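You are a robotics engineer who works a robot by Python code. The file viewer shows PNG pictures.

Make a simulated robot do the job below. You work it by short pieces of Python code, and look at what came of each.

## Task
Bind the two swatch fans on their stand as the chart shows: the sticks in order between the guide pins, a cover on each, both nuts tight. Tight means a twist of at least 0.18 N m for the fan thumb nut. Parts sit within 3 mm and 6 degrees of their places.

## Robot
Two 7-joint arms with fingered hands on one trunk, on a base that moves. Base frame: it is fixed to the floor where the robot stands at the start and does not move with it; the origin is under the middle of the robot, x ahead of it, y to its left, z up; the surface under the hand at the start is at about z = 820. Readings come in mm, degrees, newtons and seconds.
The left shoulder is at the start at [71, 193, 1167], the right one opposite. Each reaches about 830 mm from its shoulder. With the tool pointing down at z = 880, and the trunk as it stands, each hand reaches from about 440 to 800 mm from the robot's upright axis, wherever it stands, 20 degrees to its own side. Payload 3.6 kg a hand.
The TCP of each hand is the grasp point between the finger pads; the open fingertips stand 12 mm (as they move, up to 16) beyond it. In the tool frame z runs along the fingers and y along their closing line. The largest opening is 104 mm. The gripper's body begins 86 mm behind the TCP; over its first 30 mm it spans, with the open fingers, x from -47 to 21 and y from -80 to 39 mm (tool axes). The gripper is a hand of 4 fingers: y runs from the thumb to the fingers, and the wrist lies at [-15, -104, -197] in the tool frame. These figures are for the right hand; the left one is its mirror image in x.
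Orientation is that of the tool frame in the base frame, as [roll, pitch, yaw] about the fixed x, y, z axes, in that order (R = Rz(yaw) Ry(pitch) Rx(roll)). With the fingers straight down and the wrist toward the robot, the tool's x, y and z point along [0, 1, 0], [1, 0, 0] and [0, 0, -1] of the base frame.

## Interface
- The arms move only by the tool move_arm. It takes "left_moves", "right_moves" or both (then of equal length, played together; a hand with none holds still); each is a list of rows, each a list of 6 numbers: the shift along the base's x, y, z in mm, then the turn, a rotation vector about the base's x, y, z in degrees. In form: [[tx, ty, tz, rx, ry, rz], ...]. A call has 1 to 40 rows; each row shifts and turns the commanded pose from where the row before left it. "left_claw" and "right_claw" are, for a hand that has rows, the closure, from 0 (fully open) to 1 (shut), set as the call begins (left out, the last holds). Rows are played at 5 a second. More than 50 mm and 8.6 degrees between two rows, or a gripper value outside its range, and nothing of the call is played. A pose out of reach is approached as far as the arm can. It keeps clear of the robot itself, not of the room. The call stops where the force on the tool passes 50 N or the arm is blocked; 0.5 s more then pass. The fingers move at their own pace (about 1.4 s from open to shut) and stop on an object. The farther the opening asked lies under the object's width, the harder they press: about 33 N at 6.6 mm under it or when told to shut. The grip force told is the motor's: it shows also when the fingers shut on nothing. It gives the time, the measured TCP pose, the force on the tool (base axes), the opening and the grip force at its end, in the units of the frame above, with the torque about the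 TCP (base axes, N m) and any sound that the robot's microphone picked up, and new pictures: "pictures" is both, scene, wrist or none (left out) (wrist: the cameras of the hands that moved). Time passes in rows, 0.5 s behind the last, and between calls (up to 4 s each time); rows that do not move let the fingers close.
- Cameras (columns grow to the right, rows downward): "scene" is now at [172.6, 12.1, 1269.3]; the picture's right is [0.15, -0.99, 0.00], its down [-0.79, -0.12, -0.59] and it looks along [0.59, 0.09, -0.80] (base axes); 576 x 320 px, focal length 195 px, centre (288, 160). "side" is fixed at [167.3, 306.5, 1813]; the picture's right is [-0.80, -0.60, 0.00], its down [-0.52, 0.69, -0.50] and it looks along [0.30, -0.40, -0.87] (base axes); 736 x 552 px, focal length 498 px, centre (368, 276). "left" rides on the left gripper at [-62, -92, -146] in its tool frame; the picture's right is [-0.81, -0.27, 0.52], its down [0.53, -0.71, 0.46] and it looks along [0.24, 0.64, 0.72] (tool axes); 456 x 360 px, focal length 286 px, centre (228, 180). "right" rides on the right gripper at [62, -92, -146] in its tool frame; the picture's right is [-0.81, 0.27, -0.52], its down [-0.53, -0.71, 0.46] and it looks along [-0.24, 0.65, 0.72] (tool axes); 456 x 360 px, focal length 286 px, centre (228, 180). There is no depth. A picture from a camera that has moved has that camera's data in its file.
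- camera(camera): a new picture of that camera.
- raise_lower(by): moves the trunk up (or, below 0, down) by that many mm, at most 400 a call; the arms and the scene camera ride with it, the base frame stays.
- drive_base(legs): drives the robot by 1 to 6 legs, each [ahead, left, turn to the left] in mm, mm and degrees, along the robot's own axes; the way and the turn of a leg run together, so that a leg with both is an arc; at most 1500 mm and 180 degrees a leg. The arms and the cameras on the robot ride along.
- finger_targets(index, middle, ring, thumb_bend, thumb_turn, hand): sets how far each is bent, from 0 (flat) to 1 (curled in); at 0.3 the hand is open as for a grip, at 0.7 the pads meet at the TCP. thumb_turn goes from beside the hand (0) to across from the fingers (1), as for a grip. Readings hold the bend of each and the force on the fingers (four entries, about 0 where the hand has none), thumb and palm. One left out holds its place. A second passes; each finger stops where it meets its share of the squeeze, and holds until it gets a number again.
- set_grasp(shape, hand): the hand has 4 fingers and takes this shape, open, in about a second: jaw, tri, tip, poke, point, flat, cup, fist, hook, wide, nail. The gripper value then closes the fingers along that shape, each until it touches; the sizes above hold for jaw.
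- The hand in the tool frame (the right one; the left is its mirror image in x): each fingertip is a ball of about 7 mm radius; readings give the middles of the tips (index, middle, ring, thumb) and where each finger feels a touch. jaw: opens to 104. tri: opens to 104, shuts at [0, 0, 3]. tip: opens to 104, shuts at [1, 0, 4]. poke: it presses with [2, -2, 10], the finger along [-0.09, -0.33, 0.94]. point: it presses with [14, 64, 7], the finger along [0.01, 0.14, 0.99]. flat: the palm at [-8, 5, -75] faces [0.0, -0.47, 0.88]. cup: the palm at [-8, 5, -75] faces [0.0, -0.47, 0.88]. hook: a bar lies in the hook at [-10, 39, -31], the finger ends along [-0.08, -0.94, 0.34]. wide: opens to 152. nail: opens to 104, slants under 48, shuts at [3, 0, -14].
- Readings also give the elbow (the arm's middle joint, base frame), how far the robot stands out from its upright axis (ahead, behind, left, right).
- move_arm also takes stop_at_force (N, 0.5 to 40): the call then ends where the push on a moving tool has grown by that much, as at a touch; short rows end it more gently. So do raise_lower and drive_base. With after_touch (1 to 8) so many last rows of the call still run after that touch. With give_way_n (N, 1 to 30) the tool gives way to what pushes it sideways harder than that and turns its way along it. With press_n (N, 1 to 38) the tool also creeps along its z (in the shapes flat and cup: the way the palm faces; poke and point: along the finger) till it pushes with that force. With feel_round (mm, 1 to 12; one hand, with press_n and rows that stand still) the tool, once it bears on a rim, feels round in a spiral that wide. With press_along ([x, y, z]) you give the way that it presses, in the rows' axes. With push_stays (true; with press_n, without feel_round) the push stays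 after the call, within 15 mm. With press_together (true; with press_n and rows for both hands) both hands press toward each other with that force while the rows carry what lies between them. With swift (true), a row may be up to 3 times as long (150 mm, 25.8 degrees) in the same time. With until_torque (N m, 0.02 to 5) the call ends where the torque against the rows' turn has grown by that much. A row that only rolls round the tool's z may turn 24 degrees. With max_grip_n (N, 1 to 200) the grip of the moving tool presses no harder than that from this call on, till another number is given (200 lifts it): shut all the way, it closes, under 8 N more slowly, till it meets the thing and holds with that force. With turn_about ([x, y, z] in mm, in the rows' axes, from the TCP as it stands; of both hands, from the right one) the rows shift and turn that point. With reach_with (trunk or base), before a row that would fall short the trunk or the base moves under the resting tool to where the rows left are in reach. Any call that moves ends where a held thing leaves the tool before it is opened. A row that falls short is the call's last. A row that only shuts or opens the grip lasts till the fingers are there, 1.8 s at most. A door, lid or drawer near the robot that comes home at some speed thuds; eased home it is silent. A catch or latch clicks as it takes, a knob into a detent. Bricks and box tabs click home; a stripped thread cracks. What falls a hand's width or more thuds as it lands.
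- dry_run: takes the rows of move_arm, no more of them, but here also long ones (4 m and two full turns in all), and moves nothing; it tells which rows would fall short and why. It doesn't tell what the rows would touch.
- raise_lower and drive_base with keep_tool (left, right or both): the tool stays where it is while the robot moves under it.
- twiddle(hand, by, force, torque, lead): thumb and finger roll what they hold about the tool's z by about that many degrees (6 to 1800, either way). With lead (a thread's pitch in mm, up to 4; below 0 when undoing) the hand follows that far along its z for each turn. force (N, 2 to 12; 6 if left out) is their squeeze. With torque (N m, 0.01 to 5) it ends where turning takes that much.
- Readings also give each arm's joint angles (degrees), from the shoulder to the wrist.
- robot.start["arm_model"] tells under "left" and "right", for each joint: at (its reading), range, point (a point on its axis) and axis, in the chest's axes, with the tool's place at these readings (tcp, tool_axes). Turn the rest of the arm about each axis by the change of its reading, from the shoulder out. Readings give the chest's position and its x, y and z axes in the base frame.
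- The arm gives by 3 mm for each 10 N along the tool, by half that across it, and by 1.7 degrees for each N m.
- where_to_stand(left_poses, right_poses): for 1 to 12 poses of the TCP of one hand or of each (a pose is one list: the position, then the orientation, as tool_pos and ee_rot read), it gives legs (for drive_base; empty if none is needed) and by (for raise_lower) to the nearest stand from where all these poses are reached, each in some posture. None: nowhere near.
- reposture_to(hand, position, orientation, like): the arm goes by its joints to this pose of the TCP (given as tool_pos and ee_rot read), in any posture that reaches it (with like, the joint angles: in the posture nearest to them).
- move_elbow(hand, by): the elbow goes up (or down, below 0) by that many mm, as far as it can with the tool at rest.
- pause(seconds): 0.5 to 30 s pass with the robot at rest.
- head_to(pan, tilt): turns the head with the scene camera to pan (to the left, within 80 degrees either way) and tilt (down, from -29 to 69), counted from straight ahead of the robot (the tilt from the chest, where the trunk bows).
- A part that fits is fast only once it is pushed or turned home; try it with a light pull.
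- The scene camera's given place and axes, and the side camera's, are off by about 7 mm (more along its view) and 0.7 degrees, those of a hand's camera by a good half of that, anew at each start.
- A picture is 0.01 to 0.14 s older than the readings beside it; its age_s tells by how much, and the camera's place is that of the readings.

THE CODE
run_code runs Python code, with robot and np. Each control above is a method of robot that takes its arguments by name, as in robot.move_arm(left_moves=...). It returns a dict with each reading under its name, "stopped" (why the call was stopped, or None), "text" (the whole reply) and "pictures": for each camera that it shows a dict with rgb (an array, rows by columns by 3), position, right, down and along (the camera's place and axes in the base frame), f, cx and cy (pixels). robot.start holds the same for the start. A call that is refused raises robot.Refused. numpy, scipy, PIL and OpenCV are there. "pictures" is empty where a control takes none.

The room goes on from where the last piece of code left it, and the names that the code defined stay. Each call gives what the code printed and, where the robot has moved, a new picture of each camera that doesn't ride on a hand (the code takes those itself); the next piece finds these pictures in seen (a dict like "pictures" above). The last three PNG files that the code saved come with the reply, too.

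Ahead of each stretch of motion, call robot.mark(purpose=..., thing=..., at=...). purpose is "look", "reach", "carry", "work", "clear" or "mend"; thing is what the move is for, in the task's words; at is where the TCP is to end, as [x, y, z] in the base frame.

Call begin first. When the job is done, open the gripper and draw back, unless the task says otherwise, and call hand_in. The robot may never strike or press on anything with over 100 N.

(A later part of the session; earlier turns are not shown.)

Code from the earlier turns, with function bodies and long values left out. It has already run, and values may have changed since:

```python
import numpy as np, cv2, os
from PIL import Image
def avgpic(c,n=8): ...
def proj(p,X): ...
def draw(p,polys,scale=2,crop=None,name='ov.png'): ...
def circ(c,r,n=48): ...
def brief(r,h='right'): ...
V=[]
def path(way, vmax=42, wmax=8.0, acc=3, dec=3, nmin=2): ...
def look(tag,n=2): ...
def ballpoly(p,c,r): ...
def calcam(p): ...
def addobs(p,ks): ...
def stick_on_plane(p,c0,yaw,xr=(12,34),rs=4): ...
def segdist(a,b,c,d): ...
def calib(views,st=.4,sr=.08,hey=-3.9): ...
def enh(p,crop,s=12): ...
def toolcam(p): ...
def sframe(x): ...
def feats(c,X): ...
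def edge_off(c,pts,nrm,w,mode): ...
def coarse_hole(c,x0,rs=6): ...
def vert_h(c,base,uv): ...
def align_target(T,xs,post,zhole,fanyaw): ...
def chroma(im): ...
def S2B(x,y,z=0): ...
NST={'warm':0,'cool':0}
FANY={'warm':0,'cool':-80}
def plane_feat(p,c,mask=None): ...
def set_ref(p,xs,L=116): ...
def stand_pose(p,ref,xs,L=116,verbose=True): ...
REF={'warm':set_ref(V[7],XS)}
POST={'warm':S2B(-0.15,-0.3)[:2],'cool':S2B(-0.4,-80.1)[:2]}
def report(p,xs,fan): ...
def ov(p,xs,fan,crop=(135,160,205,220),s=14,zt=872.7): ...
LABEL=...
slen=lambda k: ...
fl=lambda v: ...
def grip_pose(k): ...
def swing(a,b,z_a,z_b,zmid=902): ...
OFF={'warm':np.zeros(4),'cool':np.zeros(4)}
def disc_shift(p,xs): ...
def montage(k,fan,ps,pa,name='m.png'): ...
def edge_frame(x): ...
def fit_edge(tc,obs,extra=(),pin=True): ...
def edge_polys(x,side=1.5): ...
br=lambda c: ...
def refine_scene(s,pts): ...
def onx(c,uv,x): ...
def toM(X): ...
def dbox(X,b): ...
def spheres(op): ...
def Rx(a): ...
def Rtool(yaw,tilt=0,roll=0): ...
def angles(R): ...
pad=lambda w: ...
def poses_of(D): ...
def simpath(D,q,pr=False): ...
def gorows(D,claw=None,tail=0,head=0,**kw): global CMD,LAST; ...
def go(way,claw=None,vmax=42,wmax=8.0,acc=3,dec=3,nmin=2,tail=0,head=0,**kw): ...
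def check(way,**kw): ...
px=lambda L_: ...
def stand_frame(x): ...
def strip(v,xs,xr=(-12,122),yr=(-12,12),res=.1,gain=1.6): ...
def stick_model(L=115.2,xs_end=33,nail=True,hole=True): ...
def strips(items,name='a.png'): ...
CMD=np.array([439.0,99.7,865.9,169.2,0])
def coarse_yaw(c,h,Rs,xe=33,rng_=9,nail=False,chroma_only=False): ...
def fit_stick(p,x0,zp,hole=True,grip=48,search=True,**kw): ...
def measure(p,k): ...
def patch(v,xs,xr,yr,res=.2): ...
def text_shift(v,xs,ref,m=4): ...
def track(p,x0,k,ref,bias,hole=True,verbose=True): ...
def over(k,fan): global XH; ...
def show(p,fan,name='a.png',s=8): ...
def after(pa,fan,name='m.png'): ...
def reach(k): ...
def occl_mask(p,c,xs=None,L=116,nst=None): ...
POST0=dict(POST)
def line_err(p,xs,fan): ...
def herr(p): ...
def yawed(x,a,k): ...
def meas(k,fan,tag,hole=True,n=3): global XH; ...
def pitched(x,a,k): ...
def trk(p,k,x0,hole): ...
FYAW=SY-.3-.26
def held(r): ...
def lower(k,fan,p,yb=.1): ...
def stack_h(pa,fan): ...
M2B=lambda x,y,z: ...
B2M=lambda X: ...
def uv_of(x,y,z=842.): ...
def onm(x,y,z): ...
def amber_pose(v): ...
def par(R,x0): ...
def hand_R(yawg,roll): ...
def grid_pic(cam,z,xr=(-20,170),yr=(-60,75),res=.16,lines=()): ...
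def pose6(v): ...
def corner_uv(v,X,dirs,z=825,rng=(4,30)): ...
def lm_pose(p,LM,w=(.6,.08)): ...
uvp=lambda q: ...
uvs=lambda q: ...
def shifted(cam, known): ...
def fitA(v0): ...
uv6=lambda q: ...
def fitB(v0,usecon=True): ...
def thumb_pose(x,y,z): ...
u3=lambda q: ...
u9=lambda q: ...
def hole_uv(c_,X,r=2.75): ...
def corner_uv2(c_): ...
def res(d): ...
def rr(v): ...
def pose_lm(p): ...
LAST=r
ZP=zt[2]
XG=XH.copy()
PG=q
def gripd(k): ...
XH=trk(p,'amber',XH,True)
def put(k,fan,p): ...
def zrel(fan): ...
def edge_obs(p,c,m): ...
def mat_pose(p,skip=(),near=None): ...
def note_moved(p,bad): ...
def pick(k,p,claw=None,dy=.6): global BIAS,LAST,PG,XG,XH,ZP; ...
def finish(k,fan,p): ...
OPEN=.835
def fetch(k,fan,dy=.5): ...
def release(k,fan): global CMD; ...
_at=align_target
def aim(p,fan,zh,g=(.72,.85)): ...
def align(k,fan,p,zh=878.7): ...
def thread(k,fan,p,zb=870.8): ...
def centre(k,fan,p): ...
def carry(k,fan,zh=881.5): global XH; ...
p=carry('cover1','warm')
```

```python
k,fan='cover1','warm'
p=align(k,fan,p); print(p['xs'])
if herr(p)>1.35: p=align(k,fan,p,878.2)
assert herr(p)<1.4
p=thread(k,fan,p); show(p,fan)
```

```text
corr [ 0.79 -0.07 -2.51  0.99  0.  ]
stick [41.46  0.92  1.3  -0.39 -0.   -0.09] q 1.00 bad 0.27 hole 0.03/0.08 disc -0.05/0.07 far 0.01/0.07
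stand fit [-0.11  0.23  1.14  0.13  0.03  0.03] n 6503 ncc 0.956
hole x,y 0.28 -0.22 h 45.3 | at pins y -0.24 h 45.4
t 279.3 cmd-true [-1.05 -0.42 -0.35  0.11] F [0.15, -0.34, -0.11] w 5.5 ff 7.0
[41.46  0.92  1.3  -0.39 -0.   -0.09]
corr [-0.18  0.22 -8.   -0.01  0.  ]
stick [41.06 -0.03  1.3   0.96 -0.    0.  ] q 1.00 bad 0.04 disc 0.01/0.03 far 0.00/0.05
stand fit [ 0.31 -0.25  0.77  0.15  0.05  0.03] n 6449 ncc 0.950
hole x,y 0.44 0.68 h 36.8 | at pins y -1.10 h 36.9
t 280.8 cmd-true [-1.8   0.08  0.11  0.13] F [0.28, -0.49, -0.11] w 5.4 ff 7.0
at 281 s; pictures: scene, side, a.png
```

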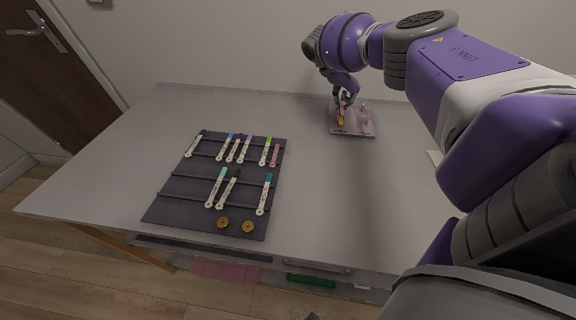

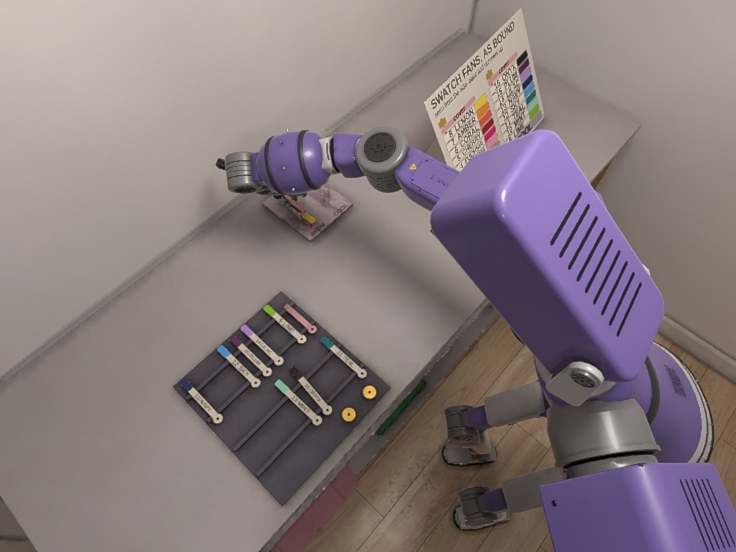

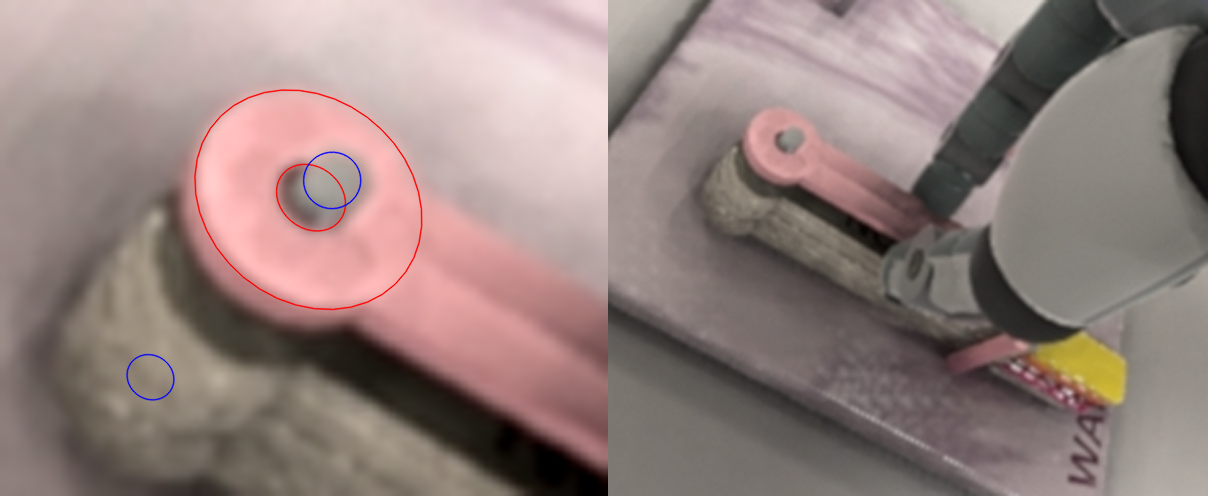

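```python
pa=finish('cover1','warm',p)
```

```text
corr [-0.26  0.25 -2.   -1.13  0.  ]
stick [40.96  1.12  1.3  -0.71 -0.    0.  ] q 1.00 bad 0.04 disc 0.00/0.04 far 0.01/0.06
stand fit [ 0.67 -0.98  0.07  0.23  0.02 -0.02] n 6466 ncc 0.947
hole x,y -0.20 0.20 h 34.8 | at pins y 1.95 h 35.0
t 281.7 cmd-true [-1.67 -1.07  0.11 -0.03] F [0.36, -0.16, -0.08] w 5.4 ff 7.0
corr [ 0.04 -0.92 -0.66  1.11  0.  ]
stick [41.09 -0.58  1.3   1.91 -0.01  0.02] q 1.00 bad 0.15 disc 0.03/0.11 far 0.00/0.05
stand fit [ 0.19  0.64  0.98  0.14  0.07 -0.03] n 6388 ncc 0.949
hole x,y 0.09 1.03 h 34.2 | at pins y -2.38 h 34.4
t 282.6 cmd-true [-1.61 -0.23 -0.01 -0.15] F [0.07, 0.01, 0.26] w 5.4 ff 6.9
corr [-0.01  0.64 -0.15 -2.16  0.  ]
stick [41.12 -1.17  1.31  2.84 -0.01  0.01] q 1.00 bad 0.10 disc 0.02/0.08 far 0.01/0.06
stand fit [ 0.08  0.18  0.36  0.11  0.05 -0.02] n 6535 ncc 0.951
hole x,y -0.54 0.54 h 34.5 | at pins y -0.93 h 34.8
t 283.7 cmd-true [-1.01 -0.27 -0.5   0.07] F [-0.57, -0.02, 0.33] w 5.3 ff 6.9
Traceback (most recent call last):
  File "code144", line 2, in <module>
    pa=finish('cover1','warm',p)
  File "code138", line 56, in finish
    assert abs(p['E'][1][1])<.7
           ^^^^^^^^^^^^^^^^^^^^
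AssertionError
at 284 s; pictures: scene, side, a.png
```

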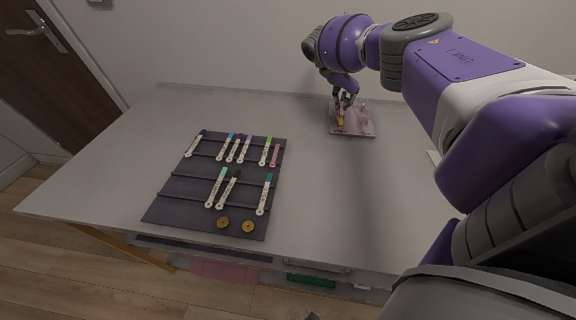

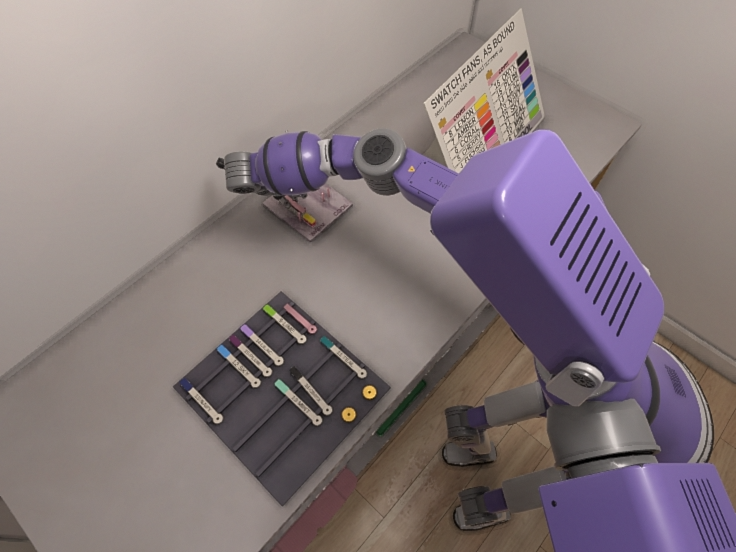

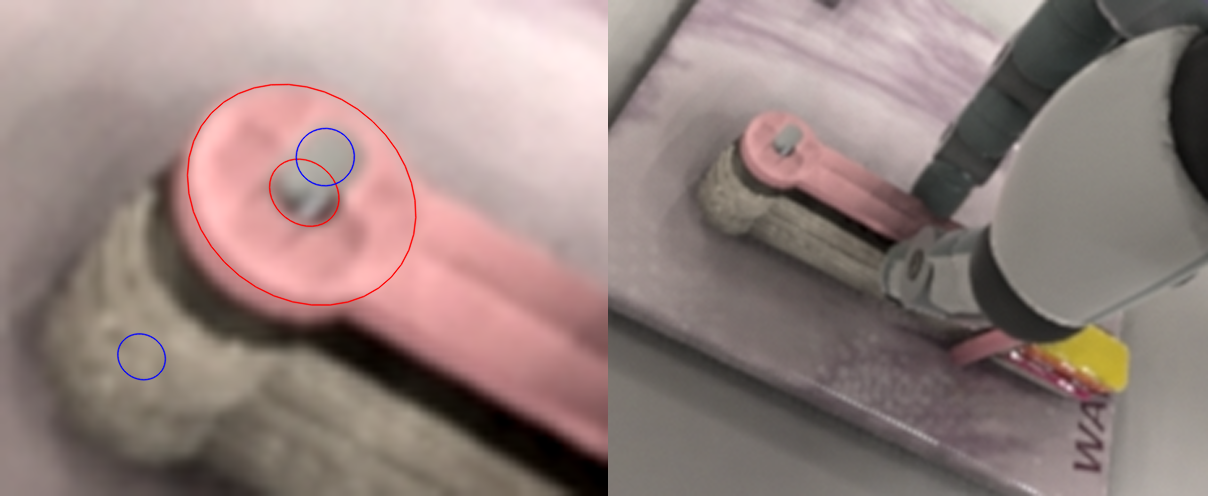

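```python
ze=zrel('warm')+(ZP-1.3)-.6; print(CMD,ze)
Z=np.linspace(CMD[2],ze,7)[1:]
D=np.array([pad(CMD)]+[pad([CMD[0]+.3,CMD[1]+.3,z,CMD[3],0]) for z in Z])
r=gorows(D,tail=1,stop_at_force=3); brief(r)
p=meas('cover1','warm','down',hole=False); show(p,'warm')
sd=avgpic('side',6); sc=avgpic('scene',6)
def far_views(name='b.png'):
    Image.fromarray(np.hstack([cv2.resize(np.clip(sc['rgb'][88:143,315:385]*1.5,0,255).astype(np.uint8),None,fx=10,fy=10,interpolation=cv2.INTER_CUBIC),cv2.resize(np.clip(sd['rgb'][180:235,270:350]*1.4,0,255).astype(np.uint8),None,fx=10,fy=10,interpolation=cv2.INTER_CUBIC)])).save(name)
far_views()
```

```text
[ 768.18 -182.09  868.97   -7.34    0.  ] 863.9986614340729
t 285.3 stop None pos [768.7, -181.2, 864.0] rot [180.0, 0.2, -7.4] F [0.0, -0.9, 0.2] w 5.9 g 7.2
  q [113.1, 52.1, -106.0, 43.9, 75.1, -98.9, 132.5] elb [516.8, -205.2, 1135.7] tips [[0.8, 10.3, 3.9], [-8.6, -1.1, -59.0], [-25.8, -4.0, -64.8], [0.3, -10.9, 3.1]] ff [6.9, 0.1, 0.1, 0.0, 7.1, 0.0]
stick [40.87  0.06  1.31  0.64 -0.01  0.02] q 1.00 bad 0.17 disc 0.03/0.13 far -0.00/0.04
stand fit [ 0.47 -0.03  0.31  0.16  0.03  0.01] n 6445 ncc 0.947
hole x,y -0.10 -0.27 h 29.0 | at pins y 1.18 h 29.3
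t 285.3 cmd-true [-1.46 -0.31  0.07  0.05] F None w 5.9 ff 6.9
side noise 0.6746887
scene noise 0.6624486
at 285 s; pictures: scene, side, a.png, b.png
```

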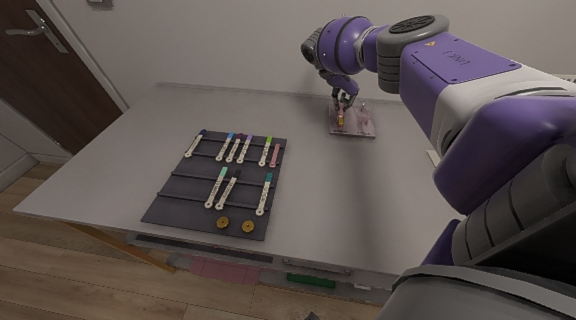

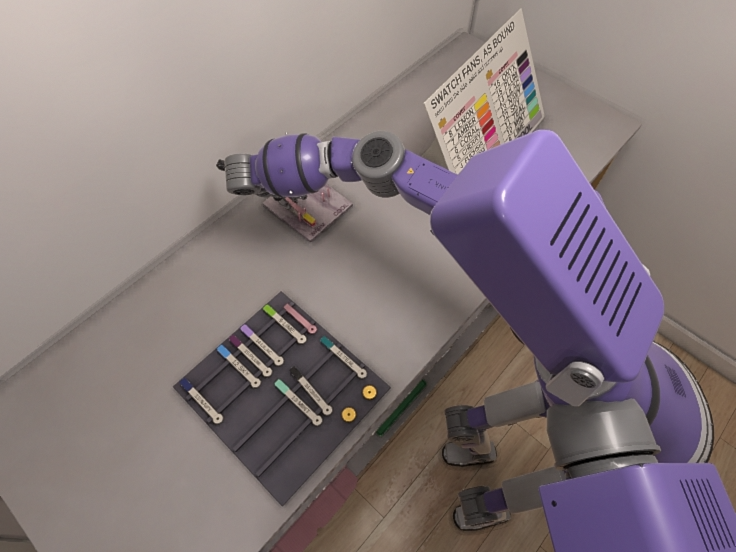

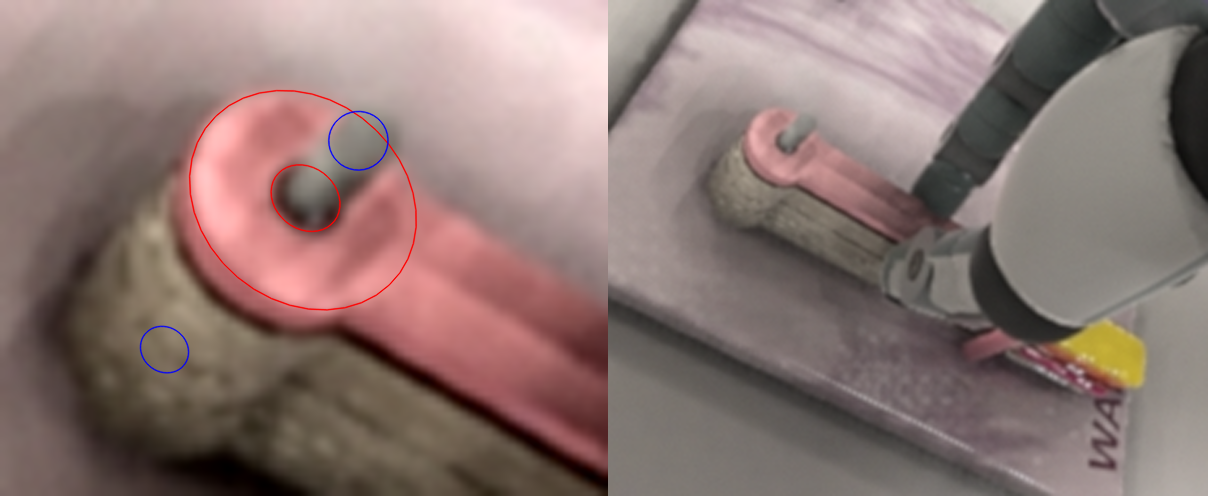

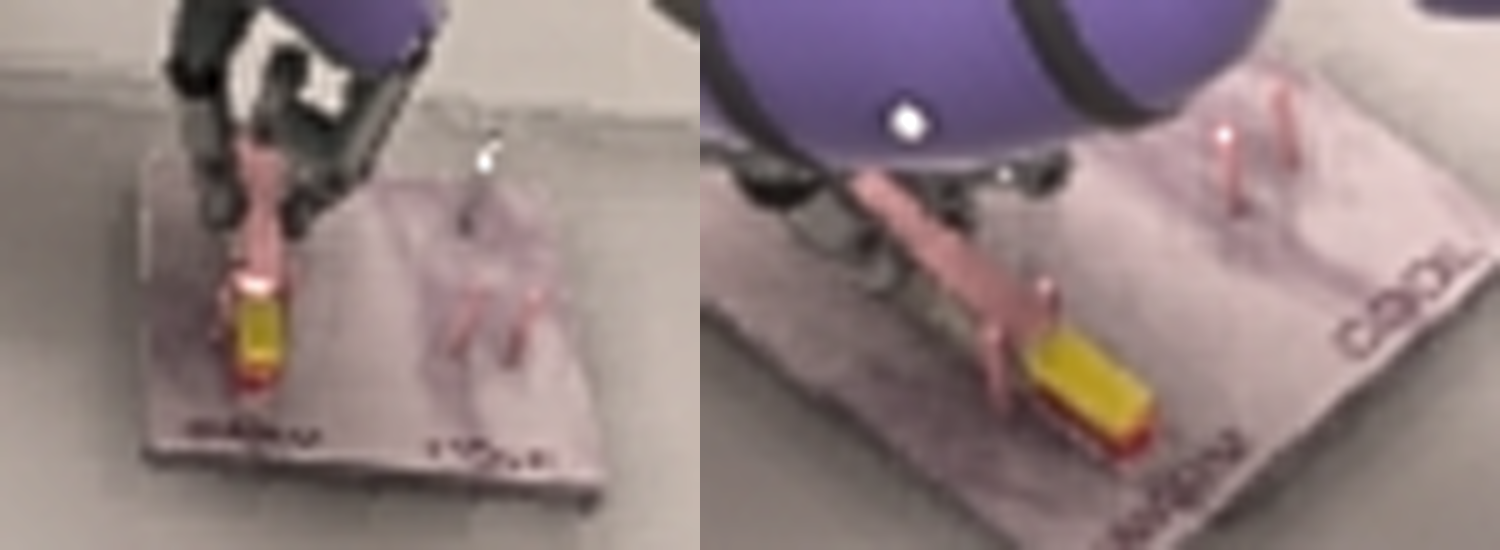

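```python
pa=release('cover1','warm'); brief(LAST); after(pa,'warm')
sd=avgpic('side',6); sc=avgpic('scene',6); far_views()
```

```text
stand fit [-0.56  0.62  0.28  0.05  0.08  0.04] n 6635 ncc 0.953
t 287.4 stop None pos [770.0, -182.0, 892.4] rot [180.0, 0.1, -7.4] F [-0.6, 0.5, -1.0] w 15.1 g 0.2
  q [116.5, 53.8, -105.2, 46.8, 73.7, -102.4, 132.2] elb [519.3, -209.2, 1148.6] tips [[1.1, 15.5, 5.1], [-9.0, -4.0, -47.3], [-25.9, -6.6, -56.2], [0.2, -17.3, 2.8]] ff [0.0, 0.0, 0.1, 0.0, 0.1, 0.0]
side noise 0.6744133
scene noise 0.66350293
at 287 s; pictures: scene, side, m.png, b.png
```

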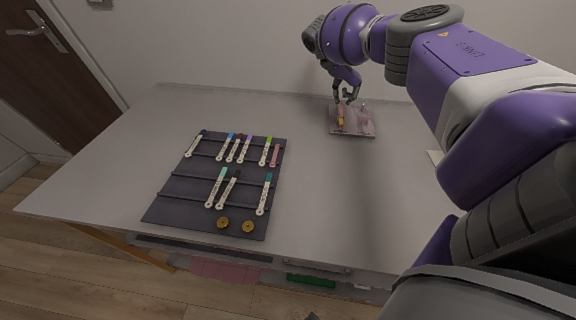

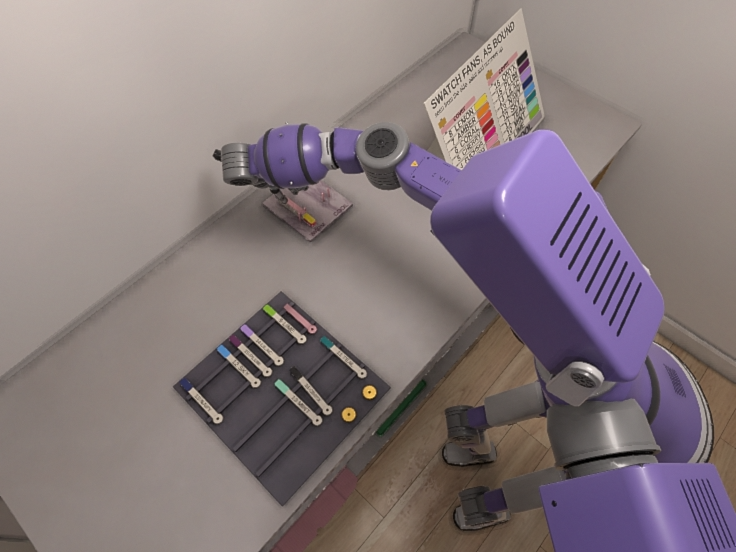

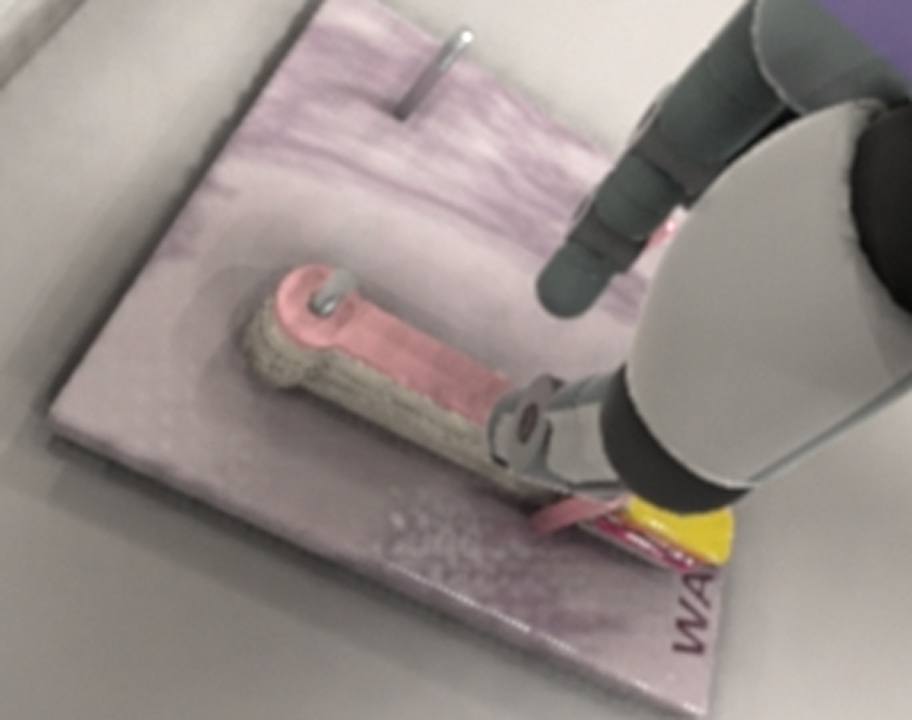

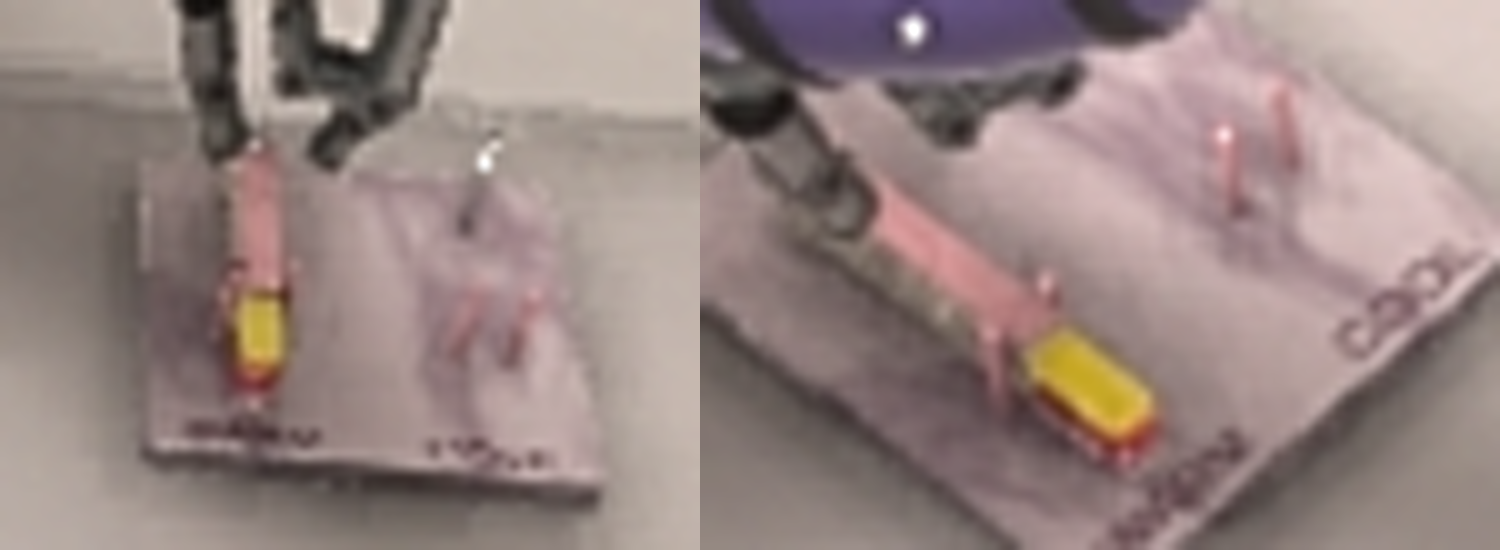

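```python
POST['cool']=np.array(S2B(.25,-80.1))[:2]; REF['cool']=REF['warm']; OFF['cool']=np.array([-1.1,-.4,-.4,.05])
def centre(k,fan,p):
    t,R=p['T']; zh=(t+R@sframe(XH)[0])[2]; dz=np.clip(p['E'][1][2]-34.3,0,2.0)
    a=aim(p,fan,zh-dz,(.65,.8)); d=a-CMD; d[3]=np.clip(d[3]*.6,-.4,.4); d[1]=.5*d[1]-.35*p['E'][1][1]*gripd(k)/76.7; print('corr',d); assert np.abs(d).max()<3.5
    r=go([CMD+d],vmax=2.5,wmax=2,acc=2,dec=2,tail=2); assert not r['stopped']
    return meas(k,fan,'on',hole=False)
def lower(k,fan,p,yb=.05):
    t,R=p['T']; zh=(t+R@sframe(XH)[0])[2]
    a=align_target(p['T'],XH,POST[fan],zh-1.0,FYAW); d=a-CMD; d[1]+=yb; d[[0,1]]*=.6; d[3]=np.clip(d[3]*.5,-.25,.25); a=CMD+d; print('corr',d)
    zs=CMD[2]-(p['E'][1][2]-28.0); ze=zrel(fan)+(ZP-1.3)+np.clip(p['off'][2],-1.5,.5)*.6
    if NST[fan]<2: ze=max(ze,845.2+np.clip(p['off'][2],-1.5,.5)*.5)
    Z=[a[2]]
    while Z[-1]>ze+1e-6:
        st=1.5 if Z[-1]>zs else min(3.2,(Z[-2]-Z[-1])*1.5 if len(Z)>1 else 2.,max(2.,(Z[-1]-ze)*.6))
        Z.append(max(ze,Z[-1]-st))
    D=np.array([pad(CMD)]+[pad([a[0]+min(.3,.02*(a[2]-z)),a[1]+min(.3,.012*(a[2]-z)),z,a[3],0]) for z in Z])
    r=gorows(D,tail=1,stop_at_force=3.2); brief(r)
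    return meas(k,fan,'down',hole=False)
p=fetch('lime','cool',dy=1.0)
Image.fromarray(cv2.resize(np.clip(p['f32']*1.3,0,255).astype(np.uint8),None,fx=2.4,fy=2.4,interpolation=cv2.INTER_CUBIC)).save('b.png')
```

```text
t 293.2 stop None pos [578.4, 62.7, 863.4] rot [179.6, 0.2, 174.0] F [0.0, -0.3, 0.4] w 15.1 g 0.1
  q [124.9, 70.1, -117.3, 105.6, 92.5, -31.8, -9.9] elb [499.3, -301.6, 1163.4] tips [[1.1, 15.5, 5.1], [-9.0, -4.0, -47.3], [-25.9, -6.6, -56.2], [0.2, -17.3, 2.8]] ff [0.0, 0.0, 0.1, 0.0, 0.0, 0.0]
mat fit [-1.19 -0.38 -0.25 -0.01 -0.01  0.05] n 3 ['left'] off: {}
lime hole off [-0.04 -0.03] r 9.27 e 0.05 dyaw 0.18
corr [ -0.45   0.02 -22.31   0.2    0.  ]
mat fit [-1.07 -0.26 -0.06  0.01 -0.    0.01] n 2 ['left'] off: {'cover2': [-0.3, -1.2]}
pinch error [0.43 0.17 1.47]
mat fit [-0.78 -0.68 -0.8  -0.08 -0.01  0.02] n 2 ['left'] off: {}
pinch error [0.58 0.7  0.78]
t 296.5 grip w 7.1 ff [7.1, 0.0, 0.0, 0.1, 7.0, 0.1] touch [[0.0, 4.5, 4.4], None, None, [0.4, -7.3, 3.1]] F [0.09, 0.0, 0.03]
mat fit [-0.63 -0.47 -0.45 -0.06 -0.01  0.01] n 2 ['left'] off: {}
stick [48.48 -2.39  1.18  2.22  0.    0.43] hole -0.04/0.06 disc 0.26/0.04 far 0.16/0.07 end -1.28/0.04 nside 0.14/0.07
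ZP 1.11 by readings 1.47
XG [48.48 -2.39  1.18  2.22  0.    0.43]
t 302.9 stop None pos [754.4, -260.7, 882.9] rot [180.0, 0.1, -5.9] F [0.5, -0.6, -0.2] w 4.5 g 8.1
  q [121.1, 67.0, -113.5, 59.7, 73.9, -97.3, 131.8] elb [506.6, -285.4, 1158.3] tips [[0.6, 9.9, 4.8], [-7.9, -1.9, -59.3], [-24.7, -5.4, -65.2], [0.0, -11.7, 3.1]] ff [6.9, 0.0, 0.0, 0.0, 7.0, 0.1]
stick [48.62 -2.5   0.87  1.87  0.33 -0.12] q 0.97 bad 0.33 hole 0.02/0.05 disc -0.03/0.08 far -0.37/0.26 end -0.07/0.10 nside -0.05/0.02 text -0.03/0.05
stand fit [-0.09 -0.62  0.11 -0.01 -0.   -0.01] n 2540 ncc 0.943
hole x,y 0.54 1.81 h 48.5 | at pins y -0.42 h 48.2
t 302.9 cmd-true [-1.97 -0.32 -0.65  0.14] F [0.01, -0.04, 0.39] w 4.5 ff 6.9
at 303 s; pictures: scene, side, a.png, b.png
```

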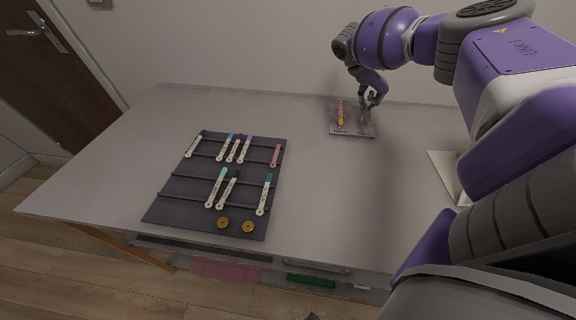

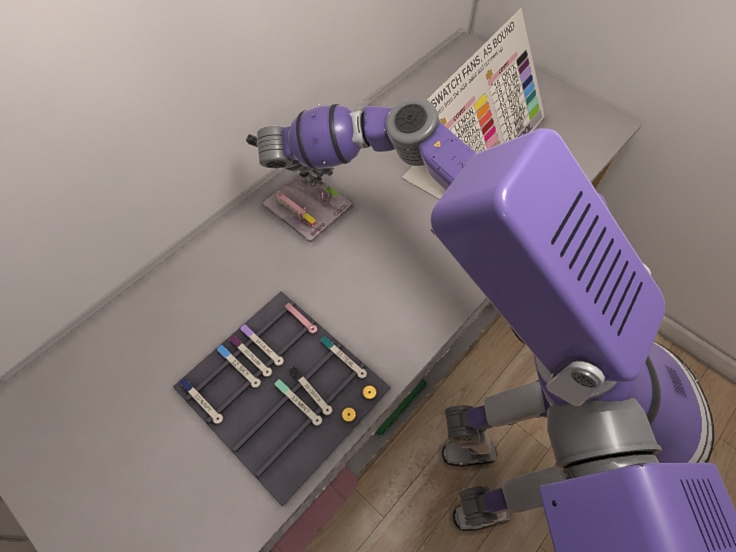

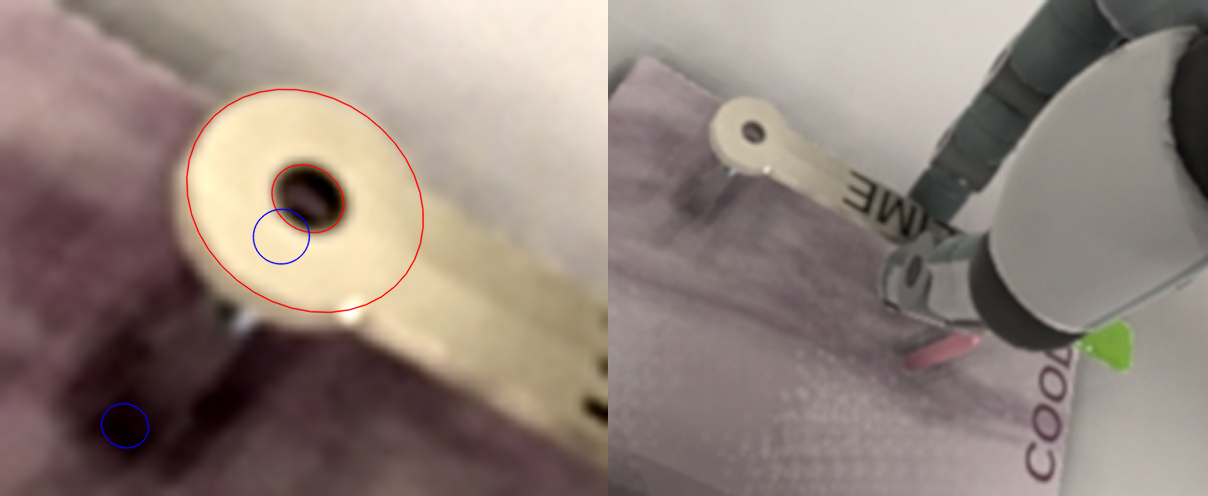

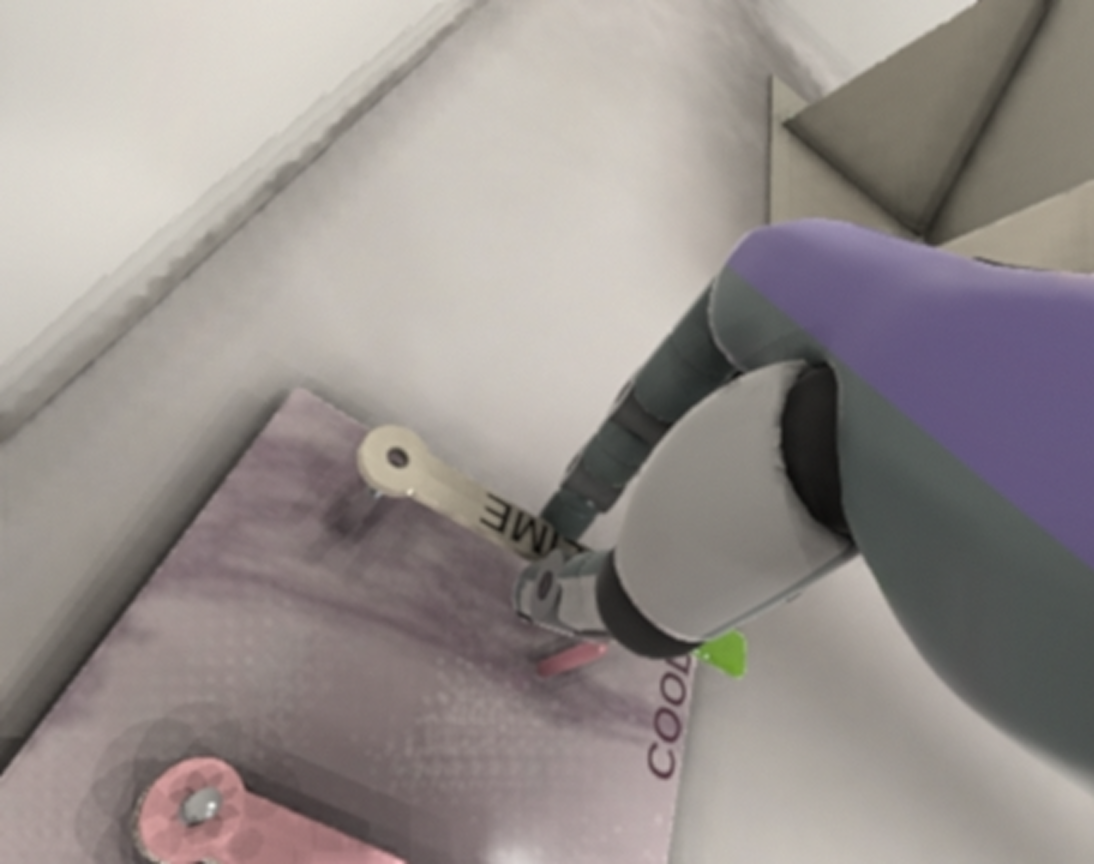

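```python
pc=p
def pin_crop(v,fan):
    c_=v['cal']; y=FANY[fan]; B=np.array(S2B(-76.7,y+9.5,0)); T=np.array(S2B(-76.7,y+9.5,30.2)); u=proj(c_,B); x0,y0=int(u[0])-10,int(u[1])-24
    f=v['f32']; ch=np.clip((f[...,0]/f[...,1]-1.1)/.7,0,1)*255; cc=dict(c_,rgb=np.dstack([ch]*3).astype(np.uint8))
    return np.array(draw(cc,[(ballpoly(c_,T,2.5),(0,255,0)),(circ(B,2.5),(0,255,0))],10,(x0,y0,x0+48,y0+34),None))[:,:,:3]
ws=[v for v in V if v['tag'] in('over_nude','over_blush','over_fuchsia') and 'cal' in v][-3:]
print(FANY,[v['tag'] for v in ws])
ims=[pin_crop(v,'warm') for v in ws]+[pin_crop(pc,'cool')]
Image.fromarray(np.vstack([np.hstack(ims[:2]),np.hstack(ims[2:])])).save('a.png')
def post_crop(v,fan,bias=(0,0)):
    c_=v['cal']; B=np.r_[POST0[fan],832]; T=np.r_[POST0[fan],872.7]; u=proj(c_,(B+T)/2); x0,y0=int(u[0])-22,int(u[1])-22
    f=v['f32']; lo,hi=np.percentile(f[y0:y0+44,x0:x0+44],[.5,92]); cc=dict(c_,rgb=np.clip((f-lo)/(hi-lo)*255,0,255).astype(np.uint8))
    return np.array(draw(cc,[(ballpoly(c_,T,2.1),(0,255,0)),(circ(B,2.1),(0,255,0)),(np.array([B,T]),(0,255,0))],10,(x0,y0,x0+44,y0+44),None))[:,:,:3]
af=[v for v in V if v['tag'].startswith('after_')]
ims=[post_crop(ws[1],'warm'),post_crop(af[0],'warm'),post_crop(pc,'cool'),post_crop(af[0],'cool'),post_crop(af[-1],'cool'),post_crop([v for v in V if v['tag']=='down_nude'][-1],'cool')]
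Image.fromarray(np.vstack([np.hstack(ims[:3]),np.hstack(ims[3:])])).save('b.png')
```

```text
{'warm': 0, 'cool': -80} ['over_nude', 'over_blush', 'over_fuchsia']
at 303 s; pictures: a.png, b.png
```

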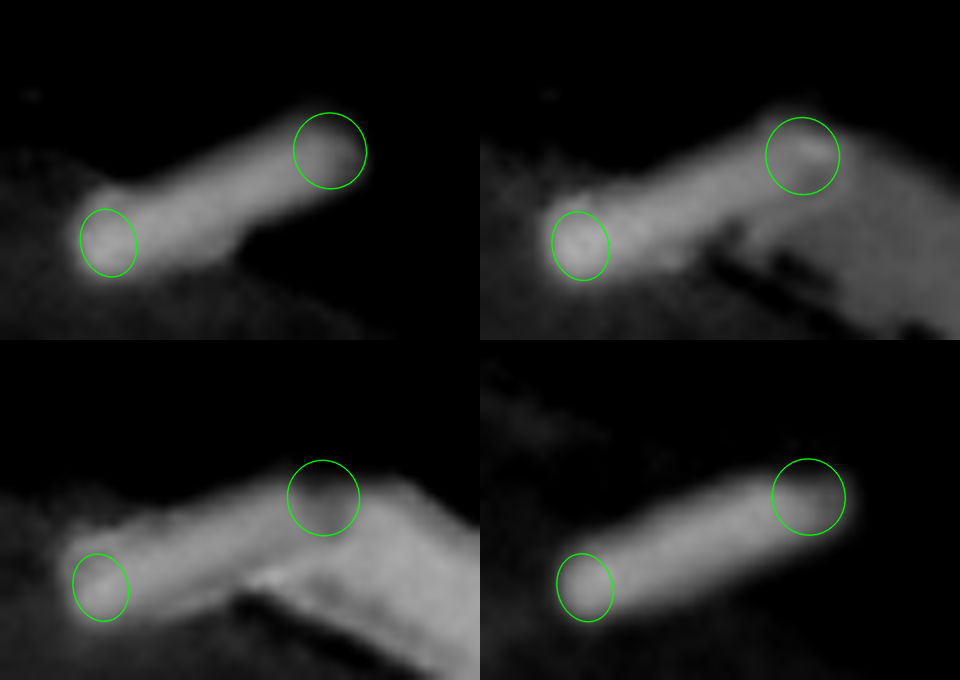

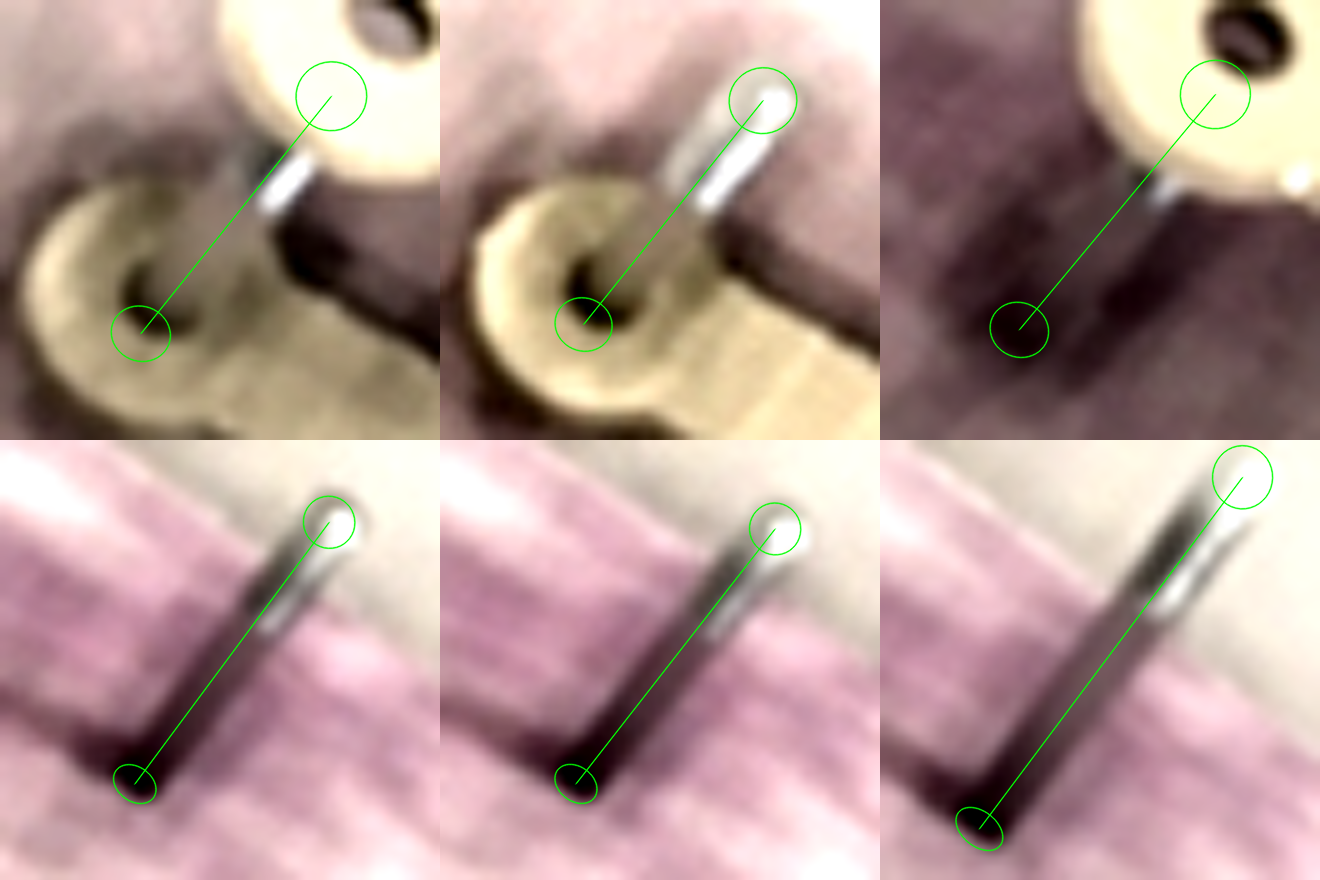

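```python
POST['cool']=np.array(S2B(.05,-80.1))[:2]; REF['cool']=set_ref(p,XH); print(REF['cool']['ok'].sum(),REF['warm']['ok'].sum())
k,fan='lime','cool'; p['E']=line_err(p,XH,fan)
p=align(k,fan,p); show(p,fan,'b.png')
if herr(p)>1.35: p=align(k,fan,p,878.2)
assert herr(p)<1.4
p=thread(k,fan,p); show(p,fan)
```

```text
23057 27934
hole x,y 0.74 1.81 h 48.5 | at pins y -0.42 h 48.2
corr [-0.6  -0.27 -3.28 -1.66  0.  ]
stick [48.63 -2.58  0.77  1.97  0.44 -0.04] q 0.97 bad 0.34 hole 0.00/0.06 disc 0.02/0.08 far -0.33/0.31 end -0.03/0.10 nside -0.03/0.03 text -0.03/0.06
stand fit [-0.92 -0.38  0.43 -0.   -0.02 -0.02] n 6496 ncc 0.964
hole x,y -0.41 0.22 h 44.7 | at pins y -0.33 h 44.2
t 304.0 cmd-true [-1.32 -0.19 -0.04 -0.17] F [0.37, -0.6, -0.03] w 4.5 ff 6.9
corr [ 0.3   0.08 -7.42 -0.41  0.  ]
stick [48.6  -0.39 -4.31 -0.46  6.47 -0.09] q 0.97 bad 0.33 disc -0.00/0.23 far -0.32/0.30 end -0.11/0.09 nside 0.08/0.02 text 0.02/0.00
stand fit [-0.87 -0.13  0.15 -0.   -0.01 -0.06] n 6189 ncc 0.956
hole x,y -0.98 -1.39 h 42.9 | at pins y 1.97 h 34.4
t 305.5 cmd-true [-0.49 -1.   -0.58 -0.05] F [-0.23, -0.08, 0.1] w 4.2 ff 7.2
at 306 s; pictures: scene, side, b.png, a.png
```

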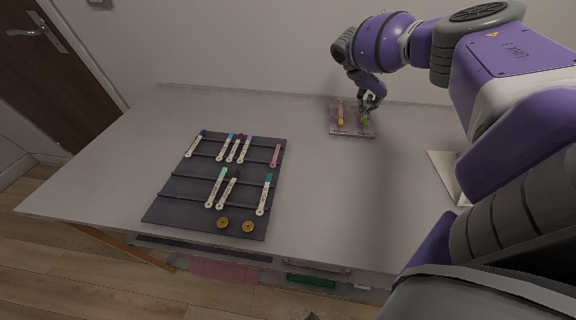

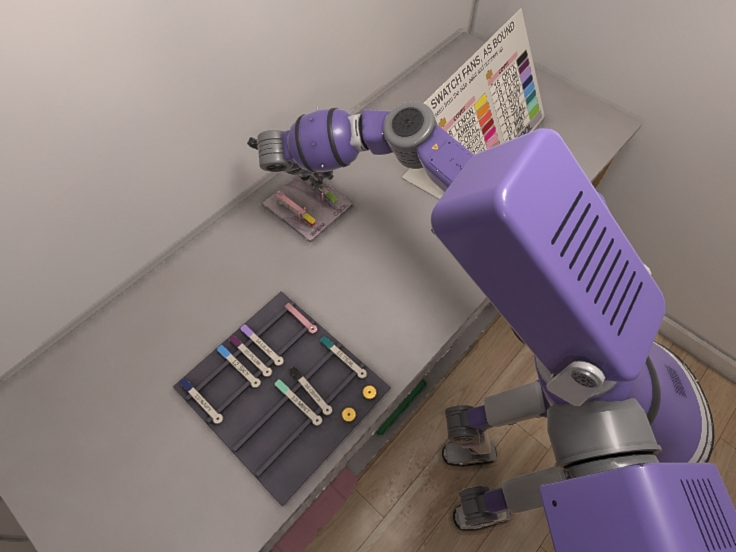

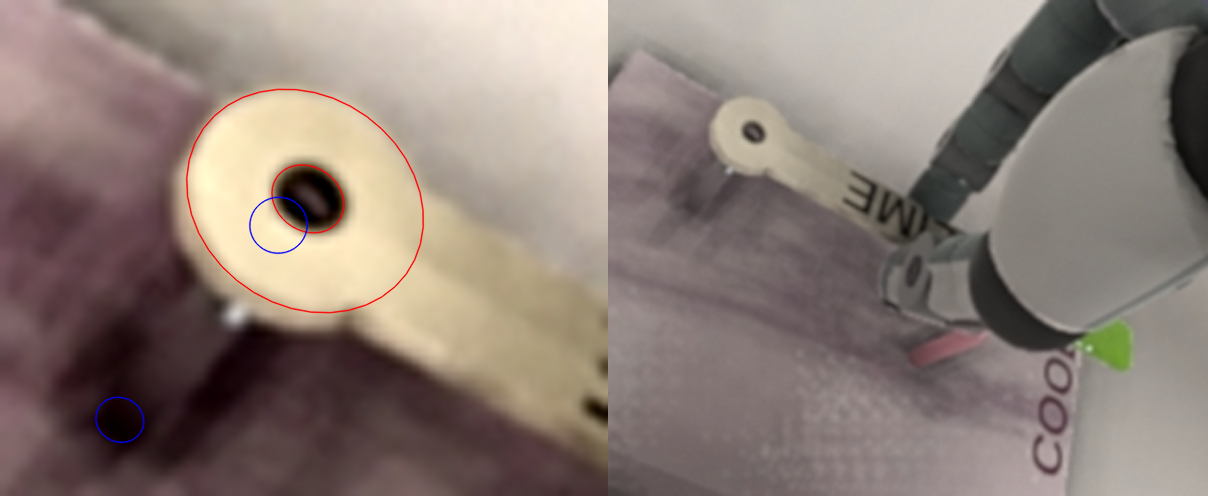

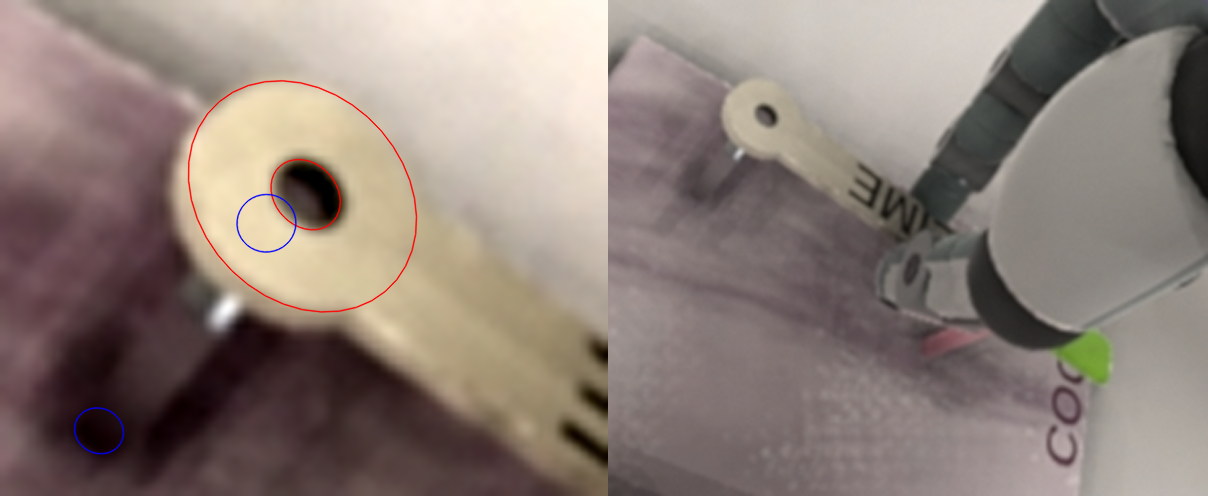

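```python
r=go([CMD+[.7,-.55,.0,1.9,0]],vmax=1.0,wmax=1.0,acc=1,dec=1,tail=2); brief(r)
p=meas(k,fan,'on',hole=False); show(p,fan)
```

```text
t 306.4 stop None pos [753.6, -261.8, 872.4] rot [179.8, 0.2, -5.9] F [-1.3, -0.3, -0.4] w 4.2 g 7.5
  q [119.2, 66.6, -113.1, 59.0, 74.2, -96.0, 132.3] elb [506.1, -282.9, 1155.1] tips [[0.6, 9.9, 4.8], [-7.9, -1.9, -59.3], [-25.1, -4.8, -66.3], [0.0, -11.7, 3.1]] ff [7.1, 0.1, 0.1, 0.0, 7.0, 0.0]
stick [48.92 -0.29  0.76 -0.63  0.43 -0.08] q 0.98 bad 0.30 disc -0.03/0.16 far -0.33/0.32 end -0.01/0.15 nside 0.05/0.07 text 0.01/0.01
stand fit [ 0.24 -0.17 -0.05 -0.01 -0.02 -0.06] n 6337 ncc 0.960
hole x,y 0.42 -0.77 h 37.6 | at pins y 0.45 h 37.3
t 306.4 cmd-true [-0.93 -0.63 -0.44  0.04] F [-0.59, 0.27, 0.14] w 4.2 ff 7.1
at 306 s; pictures: scene, side, a.png
```

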